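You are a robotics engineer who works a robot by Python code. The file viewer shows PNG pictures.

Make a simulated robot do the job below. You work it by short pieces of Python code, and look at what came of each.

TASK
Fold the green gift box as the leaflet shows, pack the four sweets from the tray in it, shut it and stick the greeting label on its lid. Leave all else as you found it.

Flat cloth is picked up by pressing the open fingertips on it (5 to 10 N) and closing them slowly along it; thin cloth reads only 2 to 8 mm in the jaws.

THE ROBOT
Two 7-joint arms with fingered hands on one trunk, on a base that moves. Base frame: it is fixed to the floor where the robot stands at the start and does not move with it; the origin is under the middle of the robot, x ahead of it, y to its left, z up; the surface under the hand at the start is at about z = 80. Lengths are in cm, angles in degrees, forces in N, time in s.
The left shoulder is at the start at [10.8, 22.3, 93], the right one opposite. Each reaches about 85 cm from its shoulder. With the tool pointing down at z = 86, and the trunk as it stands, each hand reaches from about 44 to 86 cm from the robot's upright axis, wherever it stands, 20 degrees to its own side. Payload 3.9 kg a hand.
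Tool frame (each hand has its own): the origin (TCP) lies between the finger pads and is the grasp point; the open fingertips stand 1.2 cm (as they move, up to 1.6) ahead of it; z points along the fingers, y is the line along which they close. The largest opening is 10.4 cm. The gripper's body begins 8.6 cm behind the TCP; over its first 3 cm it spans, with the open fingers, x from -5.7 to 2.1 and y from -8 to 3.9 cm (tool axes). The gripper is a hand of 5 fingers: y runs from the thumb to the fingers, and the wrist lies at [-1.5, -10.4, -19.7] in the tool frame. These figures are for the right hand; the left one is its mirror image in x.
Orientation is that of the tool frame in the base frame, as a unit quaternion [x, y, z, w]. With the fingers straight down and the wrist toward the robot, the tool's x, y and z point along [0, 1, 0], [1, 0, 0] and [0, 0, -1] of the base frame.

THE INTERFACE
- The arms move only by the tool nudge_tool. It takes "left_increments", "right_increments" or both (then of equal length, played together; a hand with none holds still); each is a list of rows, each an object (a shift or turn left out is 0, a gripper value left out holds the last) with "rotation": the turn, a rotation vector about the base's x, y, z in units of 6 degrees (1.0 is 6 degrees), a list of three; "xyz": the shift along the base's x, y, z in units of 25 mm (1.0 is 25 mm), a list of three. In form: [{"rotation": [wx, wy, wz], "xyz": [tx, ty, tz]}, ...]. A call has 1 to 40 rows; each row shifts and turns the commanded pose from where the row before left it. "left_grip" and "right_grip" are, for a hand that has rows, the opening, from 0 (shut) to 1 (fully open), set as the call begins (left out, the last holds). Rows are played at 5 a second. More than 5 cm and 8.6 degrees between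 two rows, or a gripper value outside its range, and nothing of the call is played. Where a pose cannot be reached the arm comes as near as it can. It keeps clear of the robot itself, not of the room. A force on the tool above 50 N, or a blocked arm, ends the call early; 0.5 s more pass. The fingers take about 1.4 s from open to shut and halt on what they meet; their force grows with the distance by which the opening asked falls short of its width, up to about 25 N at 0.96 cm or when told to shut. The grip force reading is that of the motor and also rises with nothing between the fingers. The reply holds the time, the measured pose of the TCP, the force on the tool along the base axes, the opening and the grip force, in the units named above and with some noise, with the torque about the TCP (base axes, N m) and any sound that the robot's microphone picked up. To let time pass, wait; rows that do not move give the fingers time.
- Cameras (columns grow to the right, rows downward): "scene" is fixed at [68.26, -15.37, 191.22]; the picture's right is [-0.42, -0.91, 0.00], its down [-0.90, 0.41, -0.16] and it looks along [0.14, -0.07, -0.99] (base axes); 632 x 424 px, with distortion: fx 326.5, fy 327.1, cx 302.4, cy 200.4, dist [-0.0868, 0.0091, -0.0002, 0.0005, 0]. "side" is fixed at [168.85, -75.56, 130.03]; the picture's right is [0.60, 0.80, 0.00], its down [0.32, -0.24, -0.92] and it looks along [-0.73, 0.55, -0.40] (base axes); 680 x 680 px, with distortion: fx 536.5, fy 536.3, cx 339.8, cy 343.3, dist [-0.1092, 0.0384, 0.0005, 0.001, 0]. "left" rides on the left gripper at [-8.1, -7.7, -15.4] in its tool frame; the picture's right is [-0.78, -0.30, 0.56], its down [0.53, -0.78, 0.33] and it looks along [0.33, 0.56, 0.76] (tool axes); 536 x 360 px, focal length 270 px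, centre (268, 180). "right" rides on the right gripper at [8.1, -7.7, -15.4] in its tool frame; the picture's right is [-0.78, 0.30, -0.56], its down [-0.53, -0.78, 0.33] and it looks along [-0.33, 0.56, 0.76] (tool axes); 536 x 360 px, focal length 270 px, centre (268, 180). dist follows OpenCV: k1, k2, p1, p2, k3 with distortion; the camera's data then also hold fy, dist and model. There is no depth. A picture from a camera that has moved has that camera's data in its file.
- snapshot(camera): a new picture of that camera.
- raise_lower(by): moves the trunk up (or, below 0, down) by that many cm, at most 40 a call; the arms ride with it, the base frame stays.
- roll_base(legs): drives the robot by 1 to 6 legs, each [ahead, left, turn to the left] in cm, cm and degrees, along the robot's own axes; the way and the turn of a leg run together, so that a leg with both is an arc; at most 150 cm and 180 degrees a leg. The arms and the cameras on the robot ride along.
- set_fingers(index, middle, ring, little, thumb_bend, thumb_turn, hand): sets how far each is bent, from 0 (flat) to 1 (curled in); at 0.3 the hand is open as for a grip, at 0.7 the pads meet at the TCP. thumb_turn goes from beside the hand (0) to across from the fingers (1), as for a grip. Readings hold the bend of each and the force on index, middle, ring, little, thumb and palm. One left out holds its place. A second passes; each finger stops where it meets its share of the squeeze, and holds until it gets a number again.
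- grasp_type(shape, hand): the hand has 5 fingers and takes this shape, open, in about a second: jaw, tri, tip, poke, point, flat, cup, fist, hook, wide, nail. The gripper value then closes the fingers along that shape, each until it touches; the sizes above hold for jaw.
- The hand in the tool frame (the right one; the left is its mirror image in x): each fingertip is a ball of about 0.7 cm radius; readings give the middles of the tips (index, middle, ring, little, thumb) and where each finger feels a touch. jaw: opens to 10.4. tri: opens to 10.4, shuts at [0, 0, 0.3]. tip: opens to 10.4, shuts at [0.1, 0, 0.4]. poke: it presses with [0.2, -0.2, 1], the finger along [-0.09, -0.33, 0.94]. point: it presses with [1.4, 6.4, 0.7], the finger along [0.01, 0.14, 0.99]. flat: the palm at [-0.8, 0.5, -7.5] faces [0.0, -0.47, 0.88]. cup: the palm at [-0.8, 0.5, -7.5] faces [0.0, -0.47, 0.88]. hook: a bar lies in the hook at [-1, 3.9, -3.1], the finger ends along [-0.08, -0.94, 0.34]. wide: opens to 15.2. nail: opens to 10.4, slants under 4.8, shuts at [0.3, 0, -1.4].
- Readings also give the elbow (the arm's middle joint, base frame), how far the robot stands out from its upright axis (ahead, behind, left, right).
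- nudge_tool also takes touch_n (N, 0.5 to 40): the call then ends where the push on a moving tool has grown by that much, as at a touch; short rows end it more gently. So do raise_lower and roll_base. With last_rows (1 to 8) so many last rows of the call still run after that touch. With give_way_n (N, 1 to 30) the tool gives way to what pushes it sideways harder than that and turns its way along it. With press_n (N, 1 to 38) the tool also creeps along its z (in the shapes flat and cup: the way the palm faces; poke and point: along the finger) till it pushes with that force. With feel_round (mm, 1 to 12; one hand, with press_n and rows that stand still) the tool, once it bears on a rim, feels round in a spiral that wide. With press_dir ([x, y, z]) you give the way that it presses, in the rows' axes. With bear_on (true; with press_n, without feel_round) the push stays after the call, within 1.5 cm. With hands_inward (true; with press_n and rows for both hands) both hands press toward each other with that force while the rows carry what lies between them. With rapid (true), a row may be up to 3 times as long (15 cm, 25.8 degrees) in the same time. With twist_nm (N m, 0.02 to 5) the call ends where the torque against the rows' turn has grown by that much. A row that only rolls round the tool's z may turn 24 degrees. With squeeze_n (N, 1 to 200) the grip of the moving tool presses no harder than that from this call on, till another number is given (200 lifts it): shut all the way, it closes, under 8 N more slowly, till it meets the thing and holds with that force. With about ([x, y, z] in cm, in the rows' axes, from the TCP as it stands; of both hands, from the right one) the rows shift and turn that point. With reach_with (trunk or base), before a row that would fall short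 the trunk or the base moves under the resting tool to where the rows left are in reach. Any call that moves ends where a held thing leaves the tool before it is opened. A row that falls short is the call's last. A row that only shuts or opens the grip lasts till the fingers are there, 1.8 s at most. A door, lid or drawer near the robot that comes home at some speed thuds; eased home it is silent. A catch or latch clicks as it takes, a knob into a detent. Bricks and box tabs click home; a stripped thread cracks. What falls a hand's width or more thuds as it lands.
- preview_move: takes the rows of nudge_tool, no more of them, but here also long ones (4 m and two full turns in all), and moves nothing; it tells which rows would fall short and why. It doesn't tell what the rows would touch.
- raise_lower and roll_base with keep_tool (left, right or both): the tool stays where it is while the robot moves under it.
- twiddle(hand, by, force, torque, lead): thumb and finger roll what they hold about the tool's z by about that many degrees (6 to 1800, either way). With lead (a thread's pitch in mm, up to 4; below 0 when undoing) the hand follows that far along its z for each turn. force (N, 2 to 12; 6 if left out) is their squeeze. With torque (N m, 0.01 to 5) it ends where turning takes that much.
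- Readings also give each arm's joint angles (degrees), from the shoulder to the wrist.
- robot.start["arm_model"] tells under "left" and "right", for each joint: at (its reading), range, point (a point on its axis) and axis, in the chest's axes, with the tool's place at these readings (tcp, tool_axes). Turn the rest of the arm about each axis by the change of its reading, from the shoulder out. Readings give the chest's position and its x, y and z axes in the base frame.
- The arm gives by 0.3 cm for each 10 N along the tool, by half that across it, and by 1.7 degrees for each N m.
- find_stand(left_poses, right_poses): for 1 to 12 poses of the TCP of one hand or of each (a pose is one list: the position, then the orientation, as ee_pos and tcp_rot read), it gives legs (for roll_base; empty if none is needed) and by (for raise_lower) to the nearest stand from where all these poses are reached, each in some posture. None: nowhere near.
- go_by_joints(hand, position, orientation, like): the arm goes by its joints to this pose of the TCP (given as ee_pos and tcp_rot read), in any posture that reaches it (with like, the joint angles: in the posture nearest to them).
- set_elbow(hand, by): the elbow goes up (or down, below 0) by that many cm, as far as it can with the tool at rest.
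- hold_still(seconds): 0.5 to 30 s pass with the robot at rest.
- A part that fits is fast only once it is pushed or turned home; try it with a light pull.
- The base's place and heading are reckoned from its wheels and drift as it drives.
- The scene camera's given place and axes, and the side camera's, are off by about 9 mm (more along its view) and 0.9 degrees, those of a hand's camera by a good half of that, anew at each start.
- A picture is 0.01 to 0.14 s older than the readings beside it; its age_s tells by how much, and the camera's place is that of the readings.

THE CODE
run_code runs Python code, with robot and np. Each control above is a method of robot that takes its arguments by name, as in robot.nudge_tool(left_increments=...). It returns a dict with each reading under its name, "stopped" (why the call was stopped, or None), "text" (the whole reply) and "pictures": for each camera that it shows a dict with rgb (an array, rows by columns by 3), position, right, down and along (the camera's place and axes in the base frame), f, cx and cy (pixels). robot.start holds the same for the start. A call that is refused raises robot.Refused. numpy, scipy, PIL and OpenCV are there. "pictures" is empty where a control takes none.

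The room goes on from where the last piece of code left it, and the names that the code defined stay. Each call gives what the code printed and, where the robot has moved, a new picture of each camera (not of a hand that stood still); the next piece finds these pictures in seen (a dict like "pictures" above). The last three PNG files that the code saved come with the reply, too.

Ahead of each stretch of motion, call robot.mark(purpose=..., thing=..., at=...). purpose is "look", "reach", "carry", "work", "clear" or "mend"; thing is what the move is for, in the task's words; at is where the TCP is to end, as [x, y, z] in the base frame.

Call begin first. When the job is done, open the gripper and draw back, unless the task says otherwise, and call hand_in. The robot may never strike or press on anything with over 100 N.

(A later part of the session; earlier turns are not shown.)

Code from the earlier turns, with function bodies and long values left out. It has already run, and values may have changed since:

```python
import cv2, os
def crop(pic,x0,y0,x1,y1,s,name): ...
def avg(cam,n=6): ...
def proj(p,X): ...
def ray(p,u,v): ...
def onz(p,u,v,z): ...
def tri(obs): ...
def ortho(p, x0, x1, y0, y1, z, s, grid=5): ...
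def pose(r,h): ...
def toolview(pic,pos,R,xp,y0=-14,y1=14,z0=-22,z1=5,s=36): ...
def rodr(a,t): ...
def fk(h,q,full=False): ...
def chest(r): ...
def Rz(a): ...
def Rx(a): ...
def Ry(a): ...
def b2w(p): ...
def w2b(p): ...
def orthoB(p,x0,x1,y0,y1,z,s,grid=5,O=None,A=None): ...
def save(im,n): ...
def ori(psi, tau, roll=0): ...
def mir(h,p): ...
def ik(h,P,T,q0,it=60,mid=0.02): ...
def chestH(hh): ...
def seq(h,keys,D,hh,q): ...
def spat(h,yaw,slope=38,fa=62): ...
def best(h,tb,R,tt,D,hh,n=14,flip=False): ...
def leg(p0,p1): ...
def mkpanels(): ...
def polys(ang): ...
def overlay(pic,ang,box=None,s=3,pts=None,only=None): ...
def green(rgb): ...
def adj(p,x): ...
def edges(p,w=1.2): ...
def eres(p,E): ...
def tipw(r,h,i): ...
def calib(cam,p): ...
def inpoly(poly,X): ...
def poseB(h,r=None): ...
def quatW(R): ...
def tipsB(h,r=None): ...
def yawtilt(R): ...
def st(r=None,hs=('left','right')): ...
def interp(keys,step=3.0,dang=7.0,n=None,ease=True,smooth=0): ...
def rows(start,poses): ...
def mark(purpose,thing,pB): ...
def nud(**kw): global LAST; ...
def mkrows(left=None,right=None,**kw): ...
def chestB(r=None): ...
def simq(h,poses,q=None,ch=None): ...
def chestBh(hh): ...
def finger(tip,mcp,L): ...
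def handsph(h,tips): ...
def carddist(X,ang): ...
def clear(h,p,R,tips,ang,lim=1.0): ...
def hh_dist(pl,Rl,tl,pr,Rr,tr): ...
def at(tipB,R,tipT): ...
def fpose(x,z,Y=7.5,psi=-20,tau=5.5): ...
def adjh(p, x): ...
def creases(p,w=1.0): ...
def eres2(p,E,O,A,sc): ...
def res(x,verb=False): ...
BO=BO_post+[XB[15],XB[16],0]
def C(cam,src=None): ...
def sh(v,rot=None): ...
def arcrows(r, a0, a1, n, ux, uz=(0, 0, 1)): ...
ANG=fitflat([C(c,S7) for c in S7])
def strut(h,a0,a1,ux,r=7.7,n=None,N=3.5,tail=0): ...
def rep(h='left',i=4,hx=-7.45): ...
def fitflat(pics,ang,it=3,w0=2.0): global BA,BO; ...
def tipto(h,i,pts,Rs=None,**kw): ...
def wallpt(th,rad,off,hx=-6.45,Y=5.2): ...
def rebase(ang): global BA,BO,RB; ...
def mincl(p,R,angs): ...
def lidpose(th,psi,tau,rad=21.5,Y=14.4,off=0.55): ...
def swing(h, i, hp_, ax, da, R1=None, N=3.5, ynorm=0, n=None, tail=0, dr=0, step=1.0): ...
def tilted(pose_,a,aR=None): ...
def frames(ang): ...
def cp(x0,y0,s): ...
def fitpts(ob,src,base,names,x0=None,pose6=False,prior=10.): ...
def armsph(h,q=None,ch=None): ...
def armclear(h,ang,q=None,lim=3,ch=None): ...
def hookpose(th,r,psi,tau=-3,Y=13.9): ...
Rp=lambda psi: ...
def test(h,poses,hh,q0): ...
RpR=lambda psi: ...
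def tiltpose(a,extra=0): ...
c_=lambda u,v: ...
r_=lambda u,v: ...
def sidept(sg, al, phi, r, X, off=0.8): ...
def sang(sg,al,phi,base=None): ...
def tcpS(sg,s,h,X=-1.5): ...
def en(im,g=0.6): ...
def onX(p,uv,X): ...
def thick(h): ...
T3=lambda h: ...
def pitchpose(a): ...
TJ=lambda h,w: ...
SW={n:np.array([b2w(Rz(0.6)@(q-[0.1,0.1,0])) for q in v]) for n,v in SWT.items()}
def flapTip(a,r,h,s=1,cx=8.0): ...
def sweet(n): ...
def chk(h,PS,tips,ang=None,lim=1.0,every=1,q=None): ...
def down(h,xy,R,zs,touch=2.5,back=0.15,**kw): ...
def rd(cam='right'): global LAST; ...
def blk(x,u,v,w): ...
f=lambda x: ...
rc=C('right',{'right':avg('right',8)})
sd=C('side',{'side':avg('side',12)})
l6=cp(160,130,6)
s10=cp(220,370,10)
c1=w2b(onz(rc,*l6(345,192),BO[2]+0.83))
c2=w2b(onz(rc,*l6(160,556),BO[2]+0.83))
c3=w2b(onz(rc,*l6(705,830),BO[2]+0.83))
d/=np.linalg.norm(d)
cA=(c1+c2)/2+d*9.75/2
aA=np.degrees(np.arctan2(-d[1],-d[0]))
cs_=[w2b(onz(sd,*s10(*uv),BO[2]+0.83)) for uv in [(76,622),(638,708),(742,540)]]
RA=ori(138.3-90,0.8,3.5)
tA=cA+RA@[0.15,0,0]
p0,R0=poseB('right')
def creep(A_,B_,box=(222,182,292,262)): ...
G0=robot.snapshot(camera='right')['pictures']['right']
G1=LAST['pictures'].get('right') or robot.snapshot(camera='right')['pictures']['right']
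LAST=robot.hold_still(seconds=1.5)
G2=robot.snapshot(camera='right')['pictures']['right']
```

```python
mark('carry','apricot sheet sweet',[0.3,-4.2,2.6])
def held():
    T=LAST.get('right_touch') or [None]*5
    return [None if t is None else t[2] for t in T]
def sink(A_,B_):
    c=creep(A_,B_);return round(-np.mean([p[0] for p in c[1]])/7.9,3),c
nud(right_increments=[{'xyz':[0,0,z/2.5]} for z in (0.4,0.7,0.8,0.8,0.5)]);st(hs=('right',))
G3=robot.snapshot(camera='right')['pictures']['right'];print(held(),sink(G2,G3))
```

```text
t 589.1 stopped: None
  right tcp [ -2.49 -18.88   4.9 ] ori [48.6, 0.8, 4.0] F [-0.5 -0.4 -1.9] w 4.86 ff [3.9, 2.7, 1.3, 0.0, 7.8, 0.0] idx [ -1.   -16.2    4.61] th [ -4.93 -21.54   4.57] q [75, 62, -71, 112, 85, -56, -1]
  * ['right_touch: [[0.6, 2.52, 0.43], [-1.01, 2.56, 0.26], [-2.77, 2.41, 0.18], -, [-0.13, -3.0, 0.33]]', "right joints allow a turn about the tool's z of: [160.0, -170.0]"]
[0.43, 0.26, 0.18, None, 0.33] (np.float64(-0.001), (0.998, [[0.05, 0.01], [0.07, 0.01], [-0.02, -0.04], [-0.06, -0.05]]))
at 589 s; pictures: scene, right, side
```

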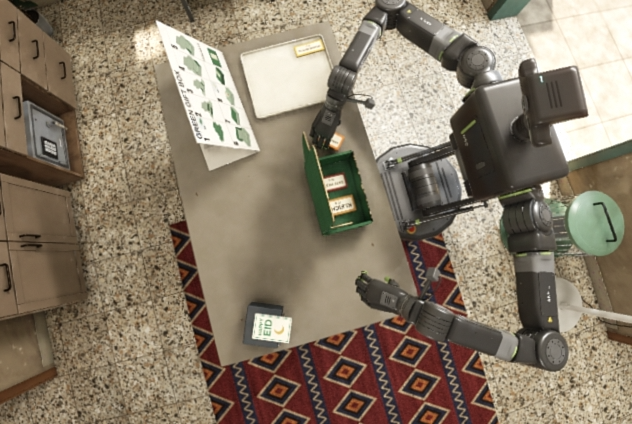

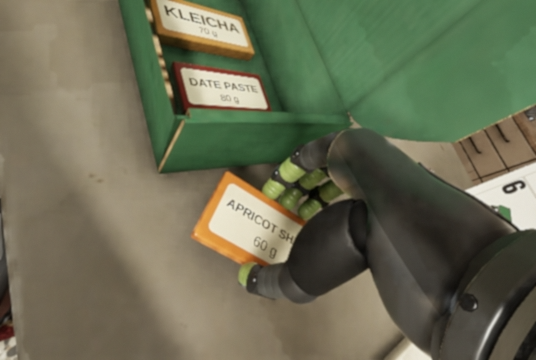

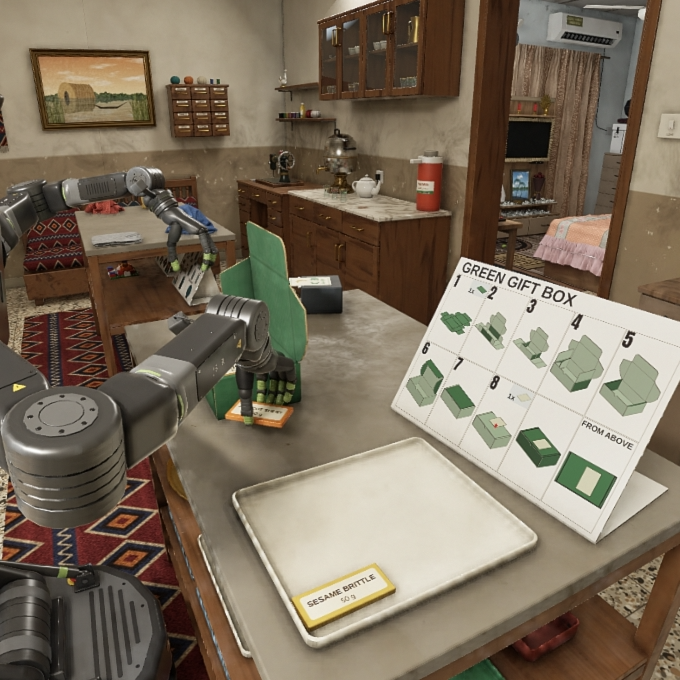

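```python
p0,R0=poseB('right');RP3=ori(86,0.8,0.5)
k2=[(np.array([-2.5,-18.8,9.2]),R0),(np.array([-2.4,-17.2,10.1]),ori(51,0.8,3.6)),(np.array([-1.2,-6,10.0]),ori(80,0.8,1.2)),(np.array([-0.4,-4.2,8.4]),RP3),(np.array([-0.1,-4.0,3.9]),RP3)]
a,PS=mkrows(right=k2,step=0.8,dang=2.6,smooth=1)
chk('right',PS['right'],np.array(LAST['right_fingertips']),every=8)
print(len(PS['right']))
bar=np.array([[u*4.9,v*2.65-0.2,1.1] for u in np.linspace(-1,1,9) for v in np.linspace(-1,1,5)])
print([round(min(d.min() for d in carddist(p+bar@R.T,ANG).values()),1) for p,R in PS['right']])
```

```text
0 [ -2.5 -18.9   5.4] ([76, 62, -70, 112, 86, -57, -1], 0.0, 0) [] []
8 [ -2.3 -16.6  10.1] ([80, 57, -66, 112, 89, -64, -1], 0.0, 0) [] []
11 [ -2.1 -14.3  10.1] ([80, 53, -66, 110, 91, -66, -6], 0.0, 0) ['mid3/sideR 0.9', 'mid3/spR 0.9'] []
12 [ -2.  -13.5  10.1] ([81, 52, -66, 109, 91, -66, -7], 0.0, 0) ['mid3/sideR 0.9', 'mid3/spR 0.8', 'mid3/inR 0.8'] []
16 [ -1.7 -10.4  10. ] ([81, 46, -66, 105, 93, -68, -14], 0.0, 0) [] []
18 [-1.5 -8.8 10. ] ([82, 43, -67, 103, 94, -69, -17], 0.0, 0) ['th3/sideR 0.9', 'th3/spR 0.9'] []
19 [-1.4 -8.  10. ] ([82, 41, -67, 102, 95, -69, -19], 0.0, 0) ['th3/sideR 1.0', 'th3/spR 0.9', 'th3/inR 0.9'] []
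24 [-0.6 -4.7  8.8] ([82, 34, -68, 95, 97, -71, -29], 0.0, 0) [] []
31 [-0.1 -4.   3.9] ([77, 32, -69, 92, 94, -68, -34], 0.0, 0) [] []
32
[np.float64(1.6), np.float64(1.6), np.float64(1.5), np.float64(1.5), np.float64(1.5), np.float64(1.4), np.float64(1.2), np.float64(1.1), np.float64(1.2), np.float64(1.2), np.float64(1.1), np.float64(1.0), np.float64(0.9), np.float64(0.8), np.float64(0.7), np.float64(0.7), np.float64(0.7), np.float64(0.7), np.float64(0.7), np.float64(0.7), np.float64(0.7), np.float64(1.3), np.float64(1.8), np.float64(1.9), np.float64(2.2), np.float64(2.4), np.float64(2.5), np.float64(2.5), np.float64(2.5), np.float64(2.5), np.float64(2.6), np.float64(2.5)]
at 589 s; pictures: none, as the robot has not moved
```

```python
nud(**a);st(hs=('right',))
G4=robot.snapshot(camera='right')['pictures']['right']
try: print(held(),sink(G3,G4))
except Exception as e: print(e)
```

```text
t 595.9 stopped: None
  right tcp [-0.12 -4.19  3.77] ori [86.0, 0.9, 0.2] F [-0.1  0.1 -1.3] w 4.87 ff [4.7, 2.8, 0.8, 0.0, 8.2, 0.1] idx [-0.33 -1.15  3.4 ] th [-0.42 -7.79  3.43] q [78, 33, -73, 93, 95, -65, -34]
  * ['right_touch: [[0.66, 2.48, 0.43], [-0.97, 2.46, 0.29], [-2.77, 2.5, 0.16], -, [-0.03, -2.98, 0.28]]', "right joints allow a turn about the tool's z of: [190.0, -140.0]"]
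[0.43, 0.29, 0.16, None, 0.28] (np.float64(-0.094), (0.954, [[1.02, -0.72], [1.61, -1.38], [0.46, 0.03], [-0.13, 0.72]]))
at 596 s; pictures: scene, right, side
```

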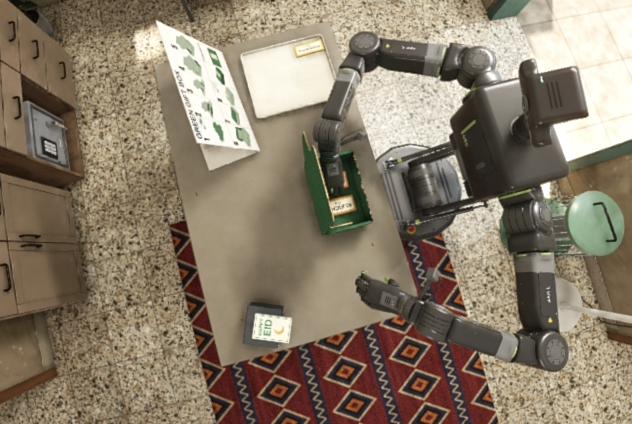

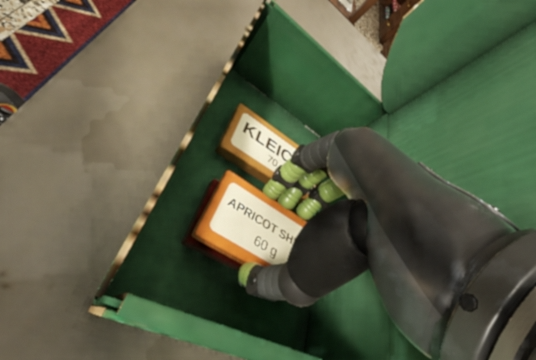

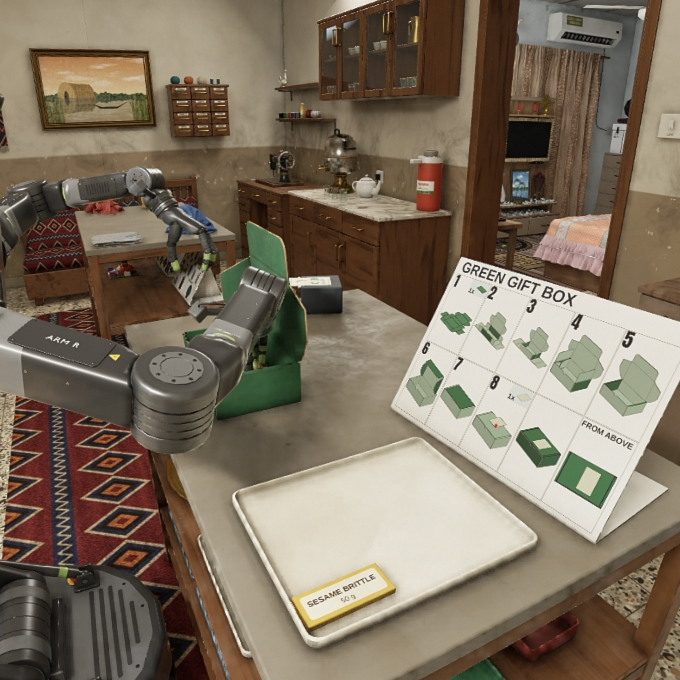

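```python
down('right',[0.15,-4.1],ori(88,0.8,1.2),[3.3,3.0,2.8,2.65,2.5],touch=2,back=0.05)
st(hs=('right',))
mark('clear','apricot sheet sweet',poseB('right')[0])
nud(right_increments=[{}],right_grip=6.4/10.4);st(hs=('right',))
cS,aS,LS,WS=sweet('sesame');print(cS,aS,LS,WS)
for psi in (aS+90,aS-90):
    for y in (0,2):
        print(psi,y,simq('right',interp([poseB('right'),(np.array([-4,-28,11]),ori((psi+88)/2,0,0)),(cS+[0,y,0.2],ori(psi,0.8,3.5))]))[-1])
```

```text
t 597.9 stopped: None
  right tcp [ 0.12 -3.93  2.6 ] ori [87.6, 0.9, 1.3] F [0.  0.4 0.6] w 4.88 ff [5.1, 2.9, 0.7, 0.0, 8.1, 0.0] idx [-0.17 -0.9   2.24] th [-0.05 -7.46  2.23] q [77, 32, -72, 90, 96, -66, -38]
  * ['right_touch: [[0.6, 2.48, 0.39], [-1.01, 2.51, 0.3], [-2.76, 2.45, 0.23], -, [0.03, -2.98, 0.22]]', "right joints allow a turn about the tool's z of: [190.0, -140.0]"]
t 599.2 stopped: None
  right tcp [ 0.11 -3.96  2.56] ori [87.7, 0.9, 1.3] F [ 0.1 -0.4  0.1] w 6.33 ff [0.0, 0.0, 0.0, 0.0, 0.0, 0.0] idx [-0.38 -0.04  2.23] th [ 0.03 -7.95  2.15] q [77, 32, -73, 90, 96, -66, -38]
  * ['left_mean force: [-0.27, 0.18, 0.09]', 'right_mean force: [-0.51, 0.16, 0.44]', "right joints allow a turn about the tool's z of: [190.0, -140.0]"]
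[ -5.55759313 -56.12231511   1.39138147] 1.9011097816290317 10.771413684896867 4.278589955263523
91.90110978162903 0 ([82, 56, -68, 24, 108, -110, -121], 0.0, 0)
91.90110978162903 2 ([78, 61, -67, 37, 112, -107, -113], 0.0, 0)
-88.09889021837097 0 ([70, 78, -72, 99, 47, -92, 110], 0.0, 0)
-88.09889021837097 2 ([72, 77, -73, 101, 47, -94, 113], 0.0, 0)
at 599 s; pictures: scene, right, side
```

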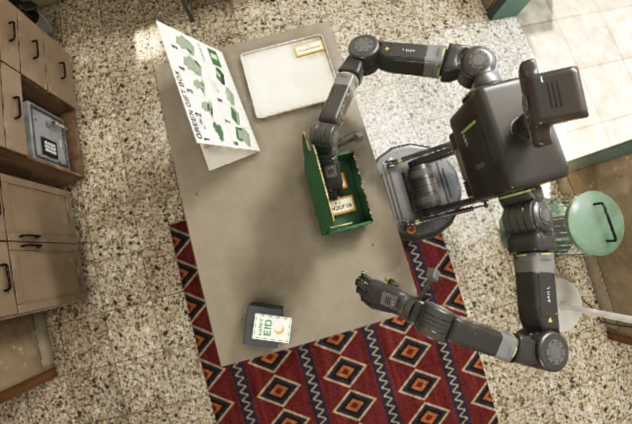

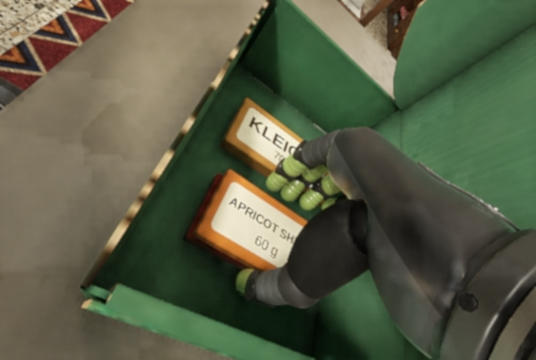

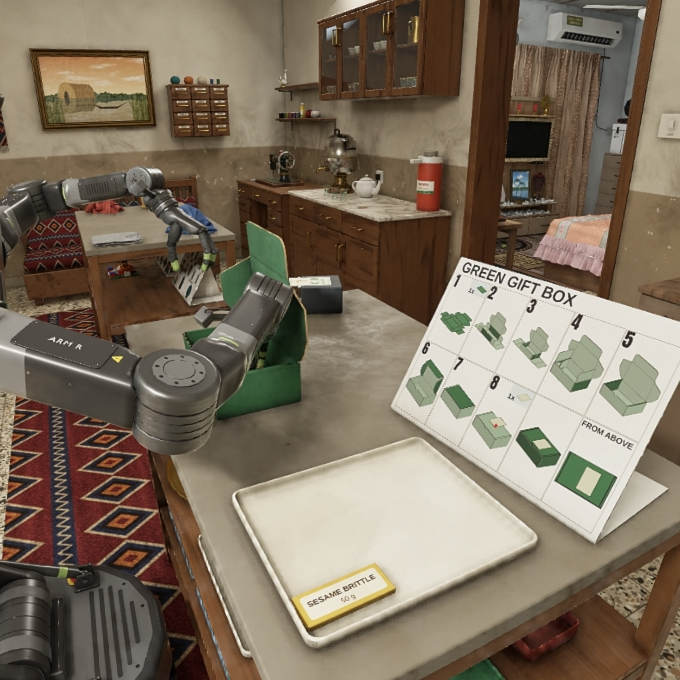

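```python
p0,R0=poseB('right');TT=np.array(LAST['right_fingertips']);RS=ori(80,0.8,3.5)
k=[(p0+[0,0,2.0],R0),(np.array([-0.8,-4.2,9.3]),R0),(np.array([-2.5,-12,11]),ori(84,0.8,1)),(np.array([-4.5,-32,9]),ori(80,0.8,2)),(np.array([-4.9,-51,5.5]),RS),at((-5.5,-59.0,2.8),RS,TT[4])]
a,PS=mkrows(right=k,step=3.4,dang=7.5,smooth=1)
chk('right',PS['right'],TT,every=5)
mark('reach','sesame brittle sweet on the tray',k[-1][0]-[0,0,1.6])
nud(**a);st(hs=('right',))
rc=C('right',{'right':avg('right',5)});sd=C('side',{'side':avg('side',6)})
th=tipsB('right')[4]
P_=list(SW['sesame'])+[b2w([th[0],th[1],1.15]),b2w([th[0],-60.2,1.6]),b2w([th[0]-3,-60.25,1.6])]
save(overlay(rc,None,(130,130,350,350),5,pts=P_),'b.png')
save(overlay(sd,None,(280,540,420,660),8,pts=P_),'a.png')
```

```text
0 [-0.  -4.   4.6] ([79, 32, -71, 91, 97, -68, -36], 0.0, 0) ['wristj/dustR 0.9'] ['fore/dustR 1.8']
2 [-1.1 -6.   9.2] ([82, 36, -68, 95, 100, -72, -33], 0.0, 0) ['th3/spR 0.9', 'th3/inR 0.9'] []
5 [ -2.8 -15.1  10.7] ([81, 50, -64, 101, 105, -75, -36], 0.0, 0) [] []
10 [ -4.4 -31.3   9. ] ([74, 68, -59, 94, 115, -81, -58], 0.0, 0) [] []
15 [ -4.8 -47.5   6.1] ([72, 70, -58, 65, 117, -95, -85], 0.0, 0) [] []
18 [ -4.9 -55.1   3.2] ([76, 63, -61, 39, 112, -103, -103], 0.0, 0) [] []
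t 604.0 stopped: None
  right tcp [ -4.81 -55.21   3.03] ori [80.0, 0.7, 3.3] F [0.6 0.1 0.1] w 6.31 ff [0.0, 0.1, 0.0, 0.0, 0.0, 0.0] idx [ -4.79 -51.25   2.71] th [ -5.43 -59.15   2.64] q [76, 63, -60, 39, 112, -102, -103]
  * ["right joints allow a turn about the tool's z of: [270.0, -20.0]"]
at 604 s; pictures: scene, right, side, b.png, a.png
```

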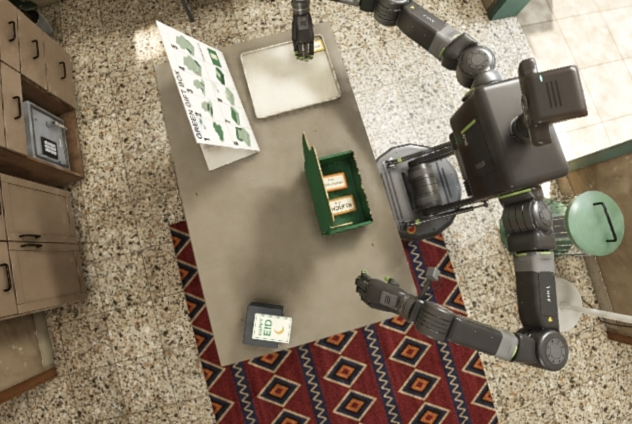

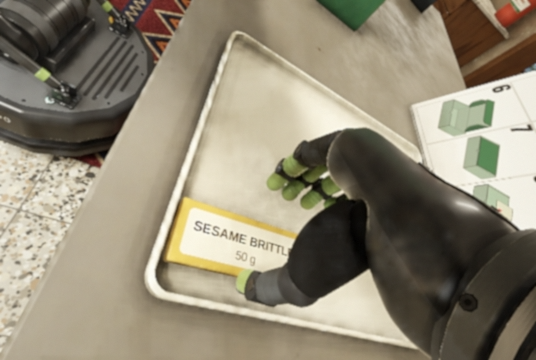

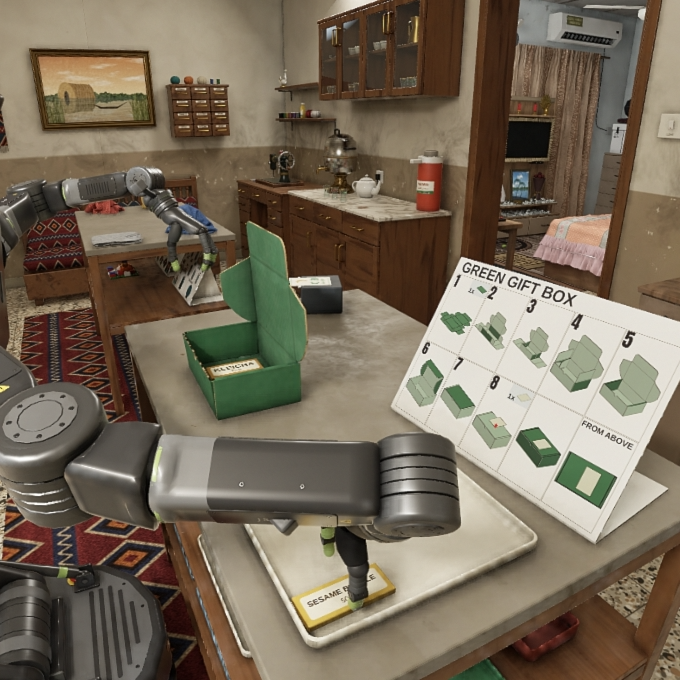

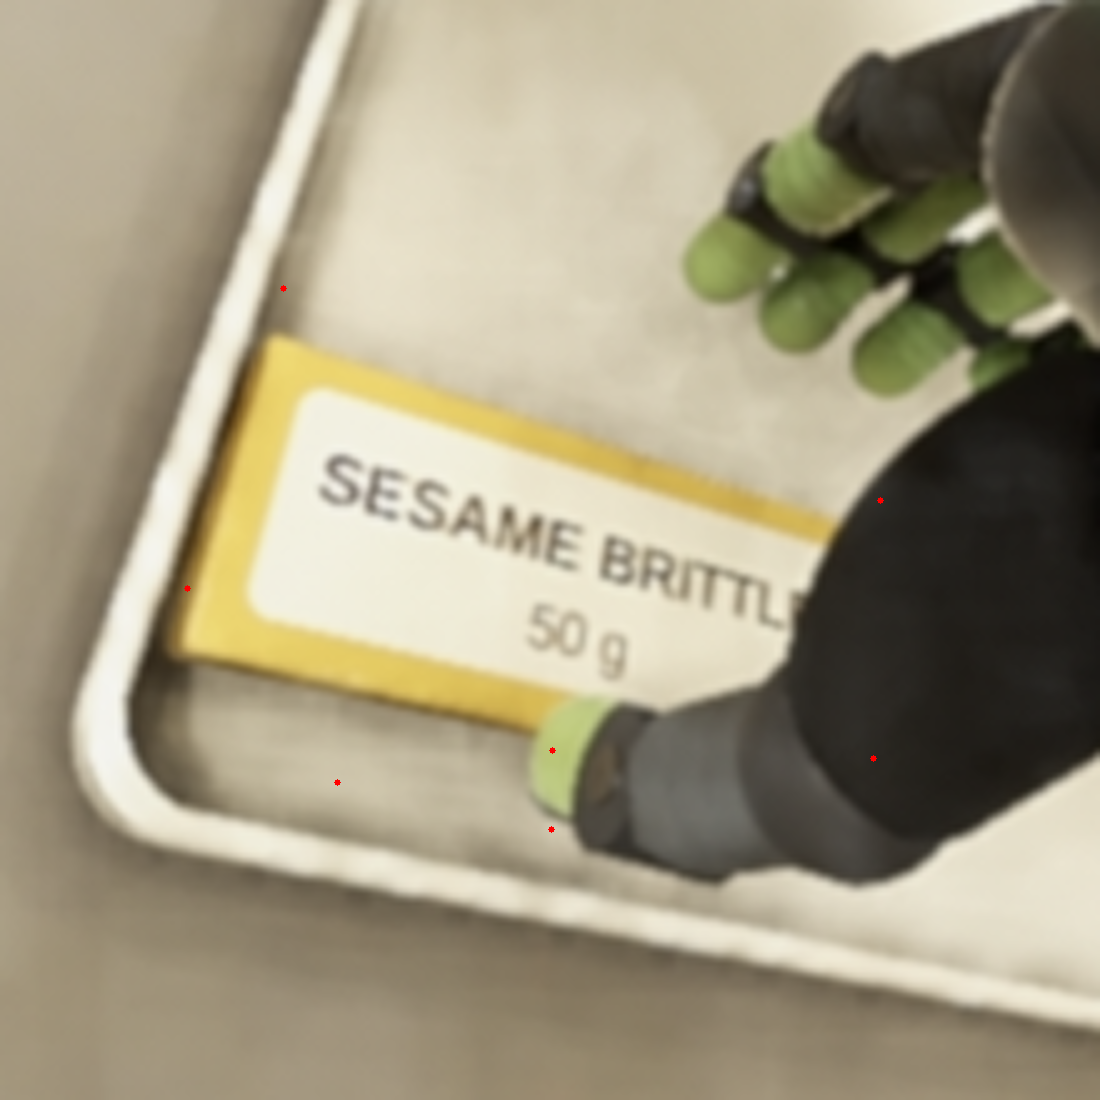

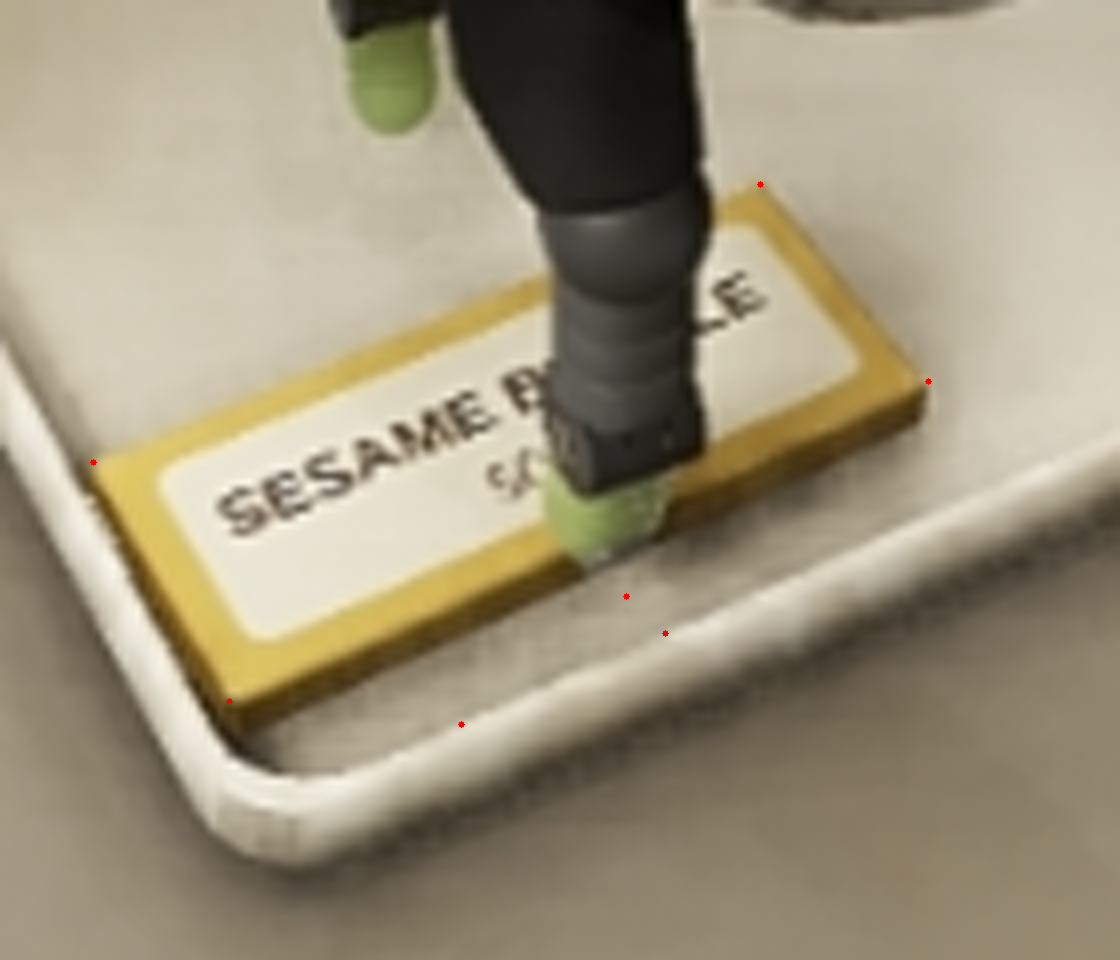

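```python
s8=cp(280,540,8);l5=cp(130,130,5)
T=tipsB('right')
print('side: thumb',np.round((proj(sd,b2w(T[4]))-[280,540]+.5)*8),'index',np.round((proj(sd,b2w(T[0]))-[280,540]+.5)*8))
print('hand: thumb',np.round((proj(rc,b2w(T[4]))-[130,130]+.5)*5),'index',np.round((proj(rc,b2w(T[0]))-[130,130]+.5)*5))
print('side thumb at its height',np.round(w2b(onz(sd,*s8(607,512),BO[2]+T[4,2])),2),np.round(T[4],2),'index',np.round(w2b(onz(sd,*s8(391,90),BO[2]+T[0,2])),2),np.round(T[0],2))
for uv,z in [((272,333),1.3),((178,655),1.3),((530,732),1.3),((830,520),1.3),((550,890),1.6),((300,835),1.6),((225,440),1.6)]: print(uv,np.round(w2b(onz(rc,*l5(*uv),BO[2]+z)),2))
```

```text
side: thumb [628. 519.] index [408. 104.]
hand: thumb [602. 740.] index [726. 247.]
side thumb at its height [ -5.62 -58.92   2.64] [ -5.43 -59.15   2.64] index [ -4.89 -50.89   2.71] [ -4.79 -51.25   2.71]
(272, 333) [-10.92 -54.8    1.3 ]
(178, 655) [-10.71 -59.23   1.3 ]
(530, 732) [ -5.88 -59.02   1.3 ]
(830, 520) [ -1.24 -54.47   1.3 ]
(550, 890) [ -5.29 -60.92   1.6 ]
(300, 835) [ -8.71 -60.92   1.6 ]
(225, 440) [-11.08 -56.57   1.6 ]
at 604 s; pictures: none, as the robot has not moved
```

```python
TT=np.array(LAST['right_fingertips']);pp=at((-5.6,-59.6,1.2),RS,TT[4])[0];print(pp)
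down('right',pp[:2],RS,[2.7,2.3,2.0,1.8,1.65,1.5,1.35],touch=2,back=0.1);st(hs=('right',));print(np.round(tipsB('right'),2))
```

```text
[ -4.97271456 -55.66427047   1.60043231]
t 605.9 stopped: None
  right tcp [ -4.89 -55.65   1.66] ori [80.0, 0.7, 3.3] F [ 0.7  0.3 -0.1] w 6.32 ff [0.0, 0.1, 0.0, 0.1, 0.0, 0.0] idx [ -4.86 -51.69   1.34] th [ -5.51 -59.59   1.27] q [75, 62, -60, 36, 111, -102, -105]
  * ["right joints allow a turn about the tool's z of: [270.0, -10.0]"]
[[-4.860e+00 -5.169e+01  1.340e+00]
 [-3.070e+00 -5.199e+01  1.220e+00]
 [-1.430e+00 -5.229e+01  1.590e+00]
 [ 3.000e-02 -5.224e+01  2.720e+00]
 [-5.510e+00 -5.959e+01  1.270e+00]]
at 606 s; pictures: scene, right, side
```

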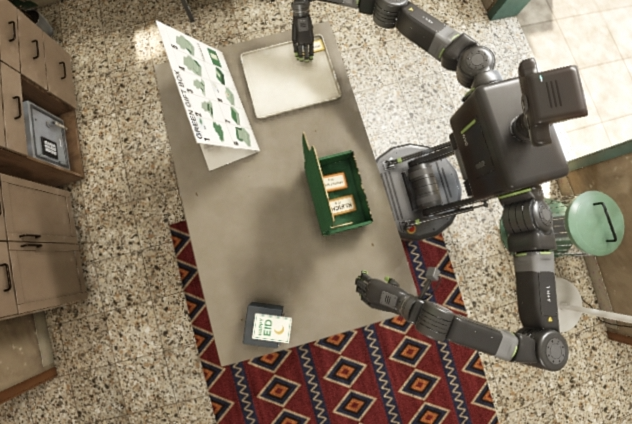

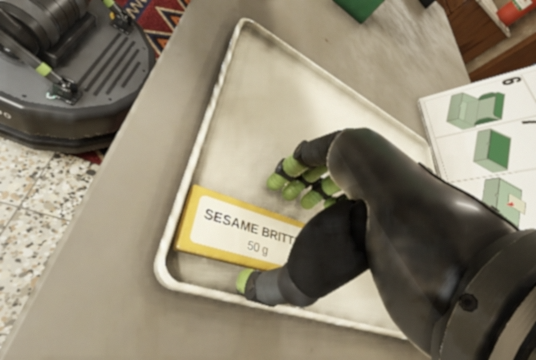

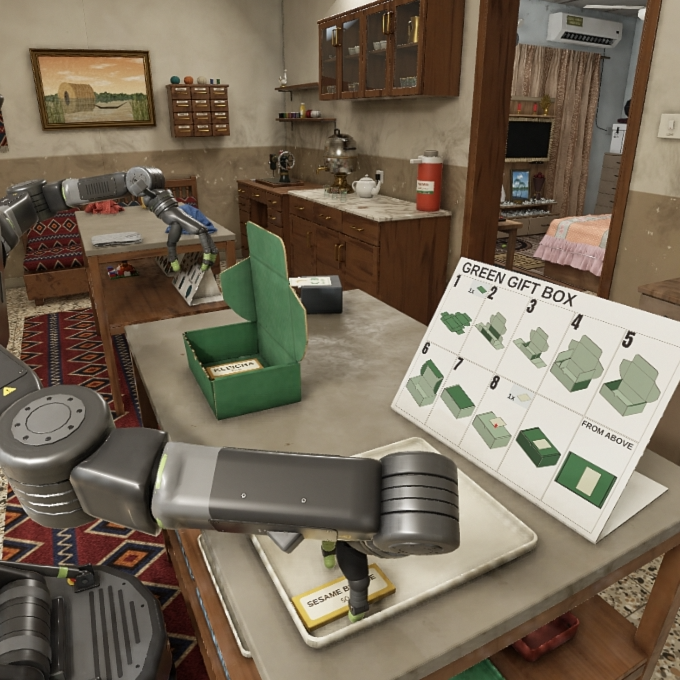

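```python
p0,R0=poseB('right');RS=ori(91,0.8,4.5)
t0=tipsB('right')[4]
k=[at((-5.5,-58.6,1.3),ori(82,0.8,3.6),[0.05,-3.75,0.3]),at((-5.5,-56.3,1.3),RS,[0.05,-3.35,0.3])]
a,PS=mkrows(right=k,step=0.6,dang=2)
chk('right',PS['right'],TT,lim=-1,every=3)
mark('work','sesame brittle sweet on the tray',k[-1][0])
nud(**a,right_grip=5.3/10.4);st(hs=('right',));print(np.round(tipsB('right'),2))
rc=C('right',{'right':avg('right',4)})
save(overlay(rc,None,(130,130,350,350),5),'b.png')
```

```text
0 [ -4.9 -55.4   1.7] ([76, 62, -60, 36, 111, -103, -106], 0.0, 0) [] []
3 [ -5.2 -54.    1.6] ([76, 61, -63, 39, 111, -105, -107], 0.0, 0) [] []
6 [ -5.5 -53.    1.6] ([77, 61, -66, 41, 112, -106, -109], 0.0, 0) [] []
t 607.8 stopped: None
  right tcp [ -5.45 -52.97   1.67] ori [91.2, 0.9, 5.0] F [-1.  -0.3  0. ] w 5.26 ff [0.0, 0.0, 0.0, 0.0, 0.2, 0.0] idx [ -6.19 -49.69   1.43] th [ -5.37 -56.38   1.28] q [77, 62, -66, 42, 113, -105, -108]
  * ["right joints allow a turn about the tool's z of: [270.0, -20.0]"]
[[ -6.19 -49.69   1.43]
 [ -4.42 -49.63   1.19]
 [ -2.66 -49.38   1.46]
 [ -1.25 -49.19   2.64]
 [ -5.37 -56.38   1.28]]
at 608 s; pictures: scene, right, side, b.png
```

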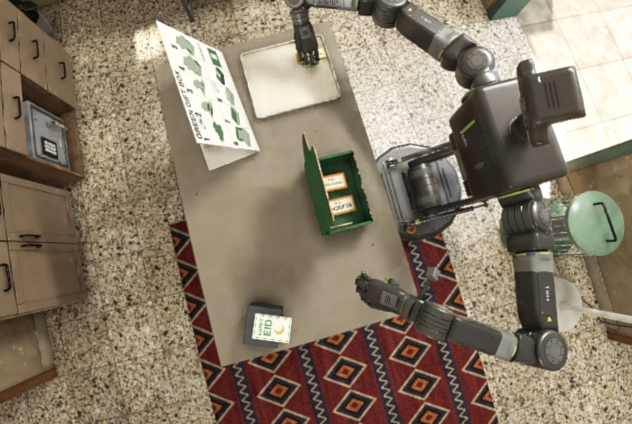

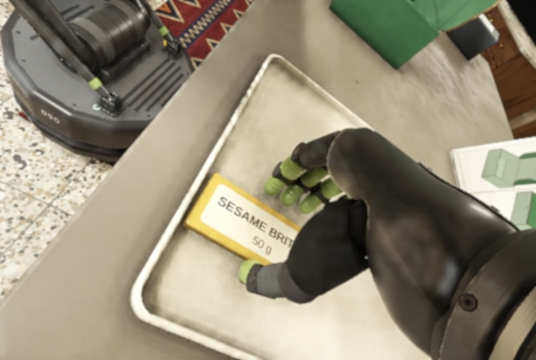

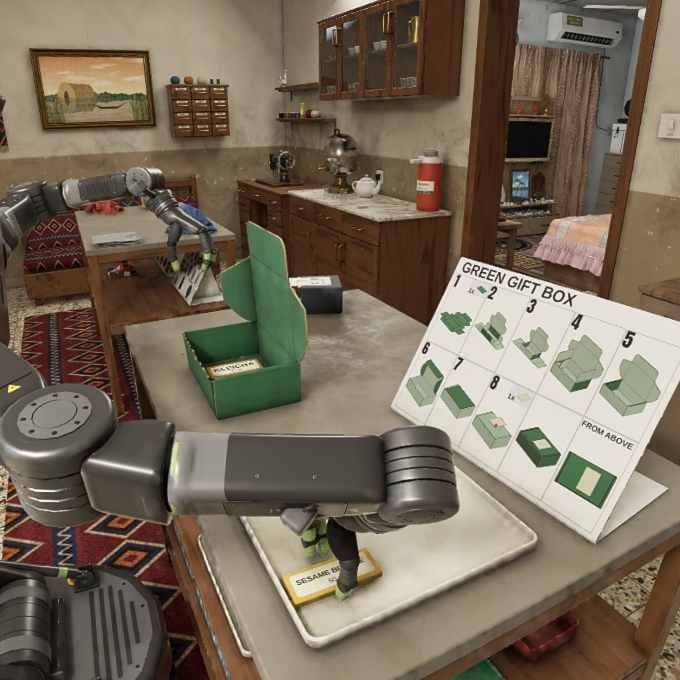

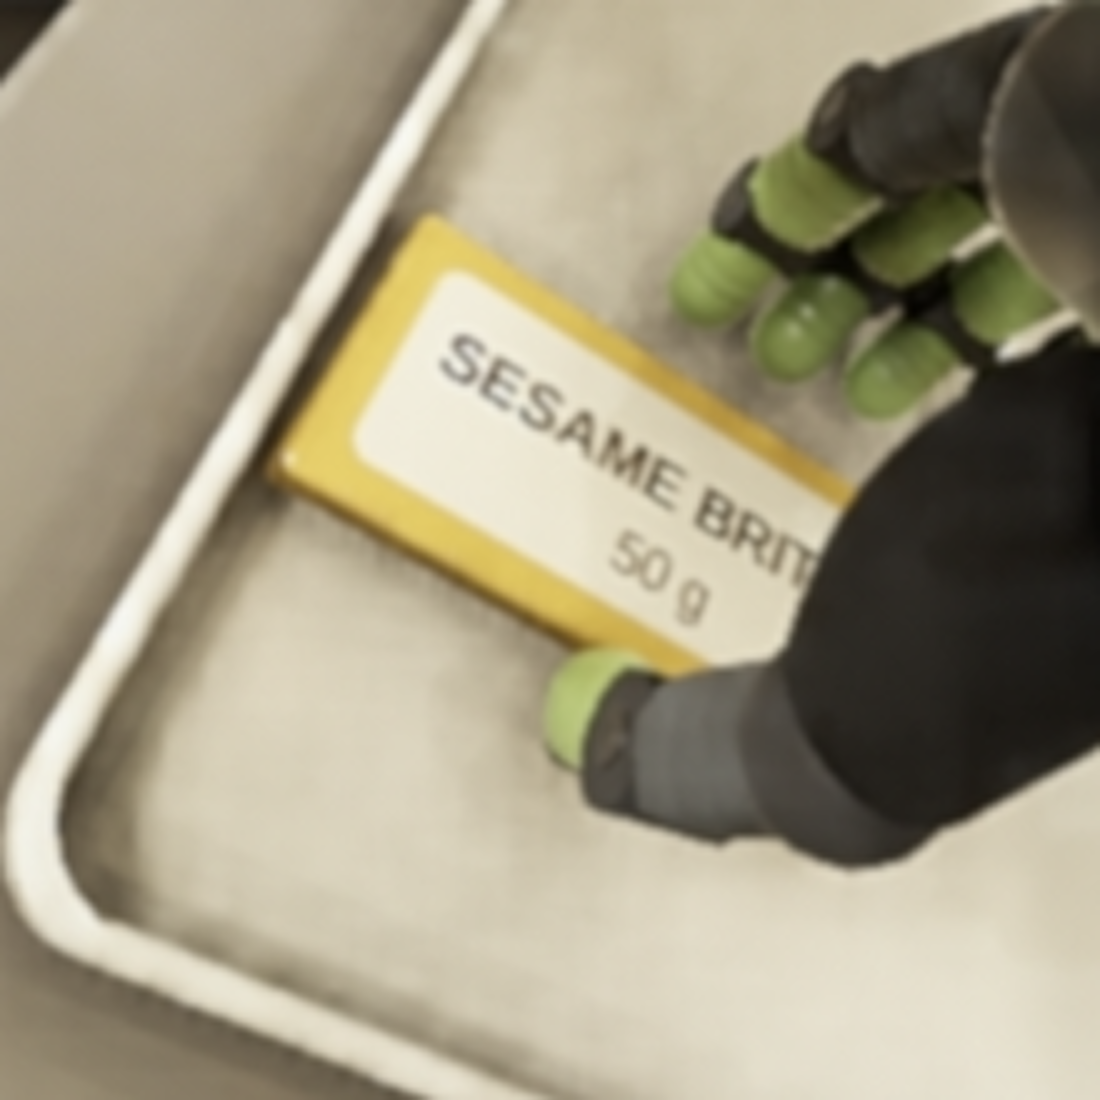

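```python
p0,R0=poseB('right');RS=ori(91,0.8,3.3)
mark('reach','sesame brittle sweet on the tray',p0-[0,0,0.2])
nud(right_increments=rows((p0,R0),[(p0+[-0.1,0,-0.1],RS)])+[{}]*3,press_n=5);st(hs=('right',));print(np.round(tipsB('right')[:,2],2))
nud(right_increments=[{}]*7,right_grip=0,squeeze_n=8,press_n=3);st(hs=('right',));print(np.round(tipsB('right')[:,2],2),np.round(LAST['right_fingertips'],2))
```

```text
t 609.2 stopped: None
  right tcp [ -5.71 -52.97   1.53] ori [90.7, 1.0, 3.1] F [-0.7 -0.8  6.8] w 5.26 ff [0.0, 3.8, 0.0, 0.0, 3.6, 0.0] idx [ -6.42 -49.68   1.27] th [ -5.65 -56.38   1.14] q [75, 64, -65, 46, 114, -103, -108]
  * ['left_mean force: [-0.18, -0.27, -0.12]', 'right_mean force: [0.29, 0.3, 2.33]', 'right_touch: [-, [-1.58, 3.19, 1.23], -, -, [-0.01, -3.8, 1.16]]', "right joints allow a turn about the tool's z of: [270.0, -60.0]"]
[1.27 1.14 1.41 2.64 1.14]
t 611.2 stopped: None
  right tcp [ -5.63 -52.92   1.69] ori [90.7, 1.0, 3.2] F [-0.6  0.4  1.1] w 3.9 ff [5.0, 2.1, 1.6, 0.1, 7.7, 0.0] idx [ -6.27 -50.29   1.42] th [ -5.62 -55.94   1.31] q [75, 64, -65, 46, 114, -103, -108]
  * ['left_mean force: [-0.03, -0.08, -0.02]', 'right_mean force: [0.0, 0.04, 2.29]', 'right_touch: [[0.73, 2.13, 0.48], [-0.92, 2.02, 0.41], [-2.66, 1.86, 0.33], -, [0.03, -2.31, 0.28]]', "right joints allow a turn about the tool's z of: [270.0, -60.0]"]
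[1.42 1.25 1.6  2.65 1.31] [[ 0.59  2.63  0.35]
 [-1.15  2.58  0.42]
 [-2.67  2.41 -0.02]
 [-4.29  2.28 -1.16]
 [ 0.   -3.03  0.33]]
at 611 s; pictures: scene, right, left, side
```

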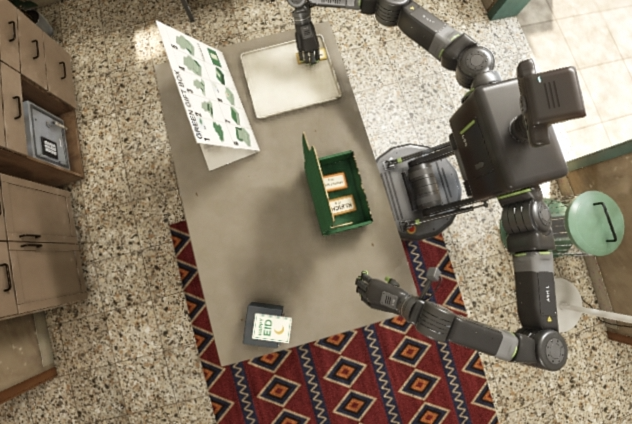

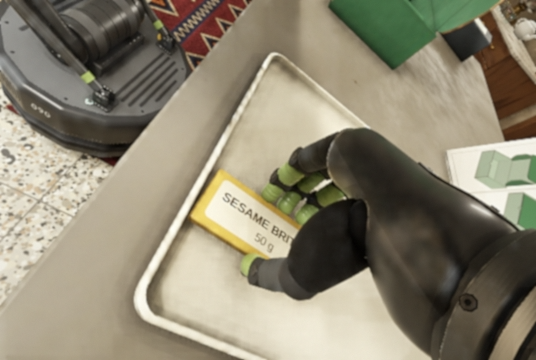

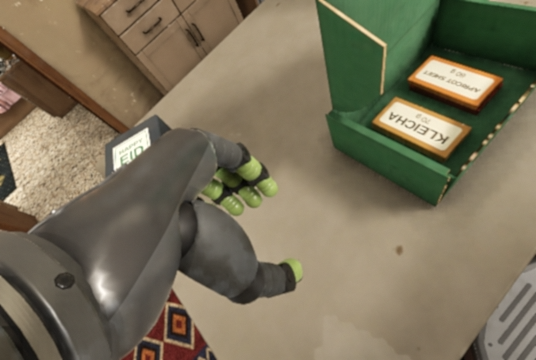

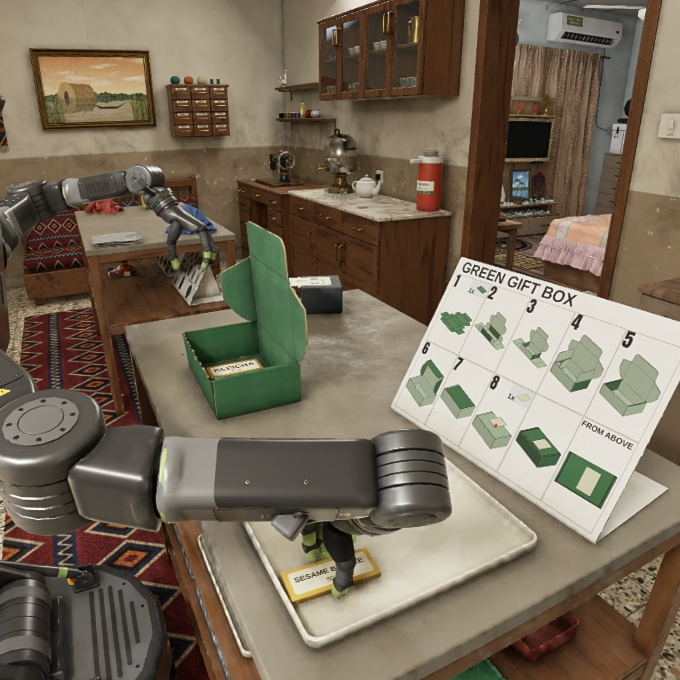

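```python
nud(right_increments=[{}],right_grip=4.75/10.4)
nud(right_increments=[{}]*4,press_n=6);st(hs=('right',));print(np.round(tipsB('right')[:,2],2))
nud(right_increments=[{}],right_grip=0,squeeze_n=9);st(hs=('right',));print(np.round(tipsB('right')[:,2],2))
```

```text
t 613.9 stopped: None
  right tcp [ -5.6  -52.74   1.68] ori [90.7, 1.0, 2.9] F [-0.7 -0.2  6.8] w 4.69 ff [0.0, 1.6, 0.0, 0.1, 5.2, 0.0] idx [ -6.28 -49.64   1.35] th [ -5.57 -55.96   1.37] q [75, 64, -65, 46, 114, -103, -108]
  * ['left_mean force: [-0.01, 0.07, 0.2]', 'right_mean force: [0.05, -0.53, 4.55]', 'right_touch: [-, [-1.57, 2.9, 1.21], -, -, [0.15, -3.59, 1.26]]', "right joints allow a turn about the tool's z of: [270.0, -60.0]"]
[1.35 1.28 1.56 2.69 1.37]
t 614.7 stopped: None
  right tcp [ -5.57 -52.73   1.69] ori [90.7, 0.7, 3.0] F [0.8 0.4 5.3] w 4.02 ff [1.4, 0.5, 1.3, 0.0, 8.2, 0.0] idx [ -6.22 -50.12   1.29] th [ -5.6  -55.83   1.35] q [75, 64, -65, 46, 114, -103, -108]
  * ['left_mean force: [0.16, 0.12, 0.25]', 'right_mean force: [0.25, -0.43, 6.88]', 'right_touch: [[0.74, 2.0, 0.38], [-1.08, 1.91, 0.36], [-2.65, 1.82, 0.28], -, [-0.01, -3.12, 0.93]]', "right joints allow a turn about the tool's z of: [270.0, -60.0]"]
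[1.29 1.31 1.41 2.73 1.35]
at 615 s; pictures: scene, side
```

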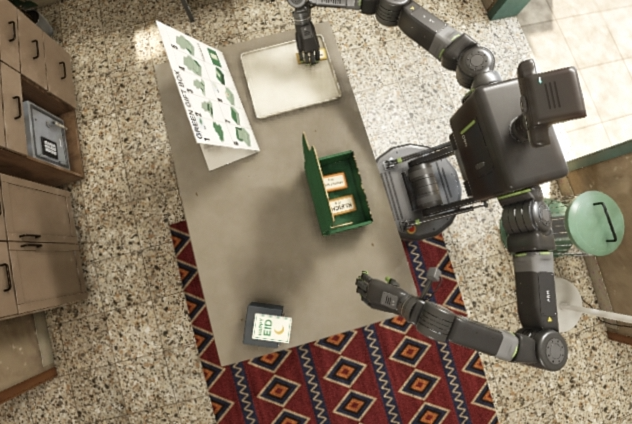

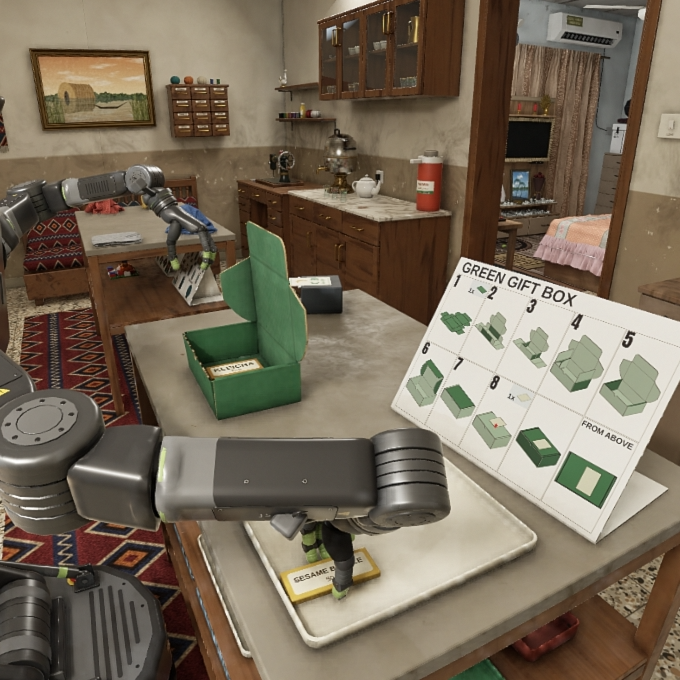

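```python
nud(right_increments=[{}]*4,right_grip=0,squeeze_n=8,press_n=2.5);st(hs=('right',))
G0=robot.snapshot(camera='right')['pictures']['right']
mark('carry','sesame brittle sweet',[0.1,4.2,2.8])
p0,R0=poseB('right')
k=[(p0+[0.15,0.1,0.4],R0),(p0+[0.6,0.8,1.3],R0),(p0+[1.2,3,2.0],ori(88,0.8,3)),(np.array([-3.5,-42,3.7]),ori(84,0.8,3))]
a,PS=mkrows(right=k,step=0.9,dang=2.6,smooth=1)
nud(**a);st(hs=('right',))
G1=robot.snapshot(camera='right')['pictures']['right']
try: print(held(),sink(G0,G1))
except Exception as e: print(e)
```

```text
t 615.9 stopped: None
  right tcp [ -5.61 -52.78   1.67] ori [90.7, 0.8, 3.1] F [-0.8  0.7  4. ] w 3.86 ff [4.4, 2.4, 1.9, 0.0, 9.9, 0.0] idx [ -6.26 -50.18   1.28] th [ -5.68 -55.77   1.25] q [75, 64, -65, 46, 114, -103, -108]
  * ['left_mean force: [0.15, -0.05, 0.01]', 'right_mean force: [0.65, -0.22, 3.82]', 'right_touch: [[0.68, 2.14, 0.39], [-1.16, 2.08, 0.59], [-2.65, 1.9, 0.22], -, [-0.07, -2.68, 0.49]]', "right joints allow a turn about the tool's z of: [270.0, -60.0]"]
t 619.3 stopped: None
  right tcp [ -3.58 -42.19   3.12] ori [84.1, 0.5, 3.0] F [-0.7 -0.2 -0.5] w 3.86 ff [5.2, 2.2, 0.2, 0.0, 7.5, 0.0] idx [ -3.87 -39.51   2.68] th [ -3.89 -45.06   2.81] q [70, 68, -61, 72, 117, -88, -82]
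  * ['right_touch: [[0.57, 2.22, 0.4], [-1.11, 2.11, 0.56], -, -, [-0.09, -2.39, 0.33]]', "right joints allow a turn about the tool's z of: [230.0, -100.0]"]
[0.4, 0.56, None, None, 0.33] (np.float64(-0.164), (0.847, [[3.12, -0.51], [0.32, -4.04], [0.02, -0.53], [1.71, 2.34]]))
at 619 s; pictures: scene, right, left, side
```

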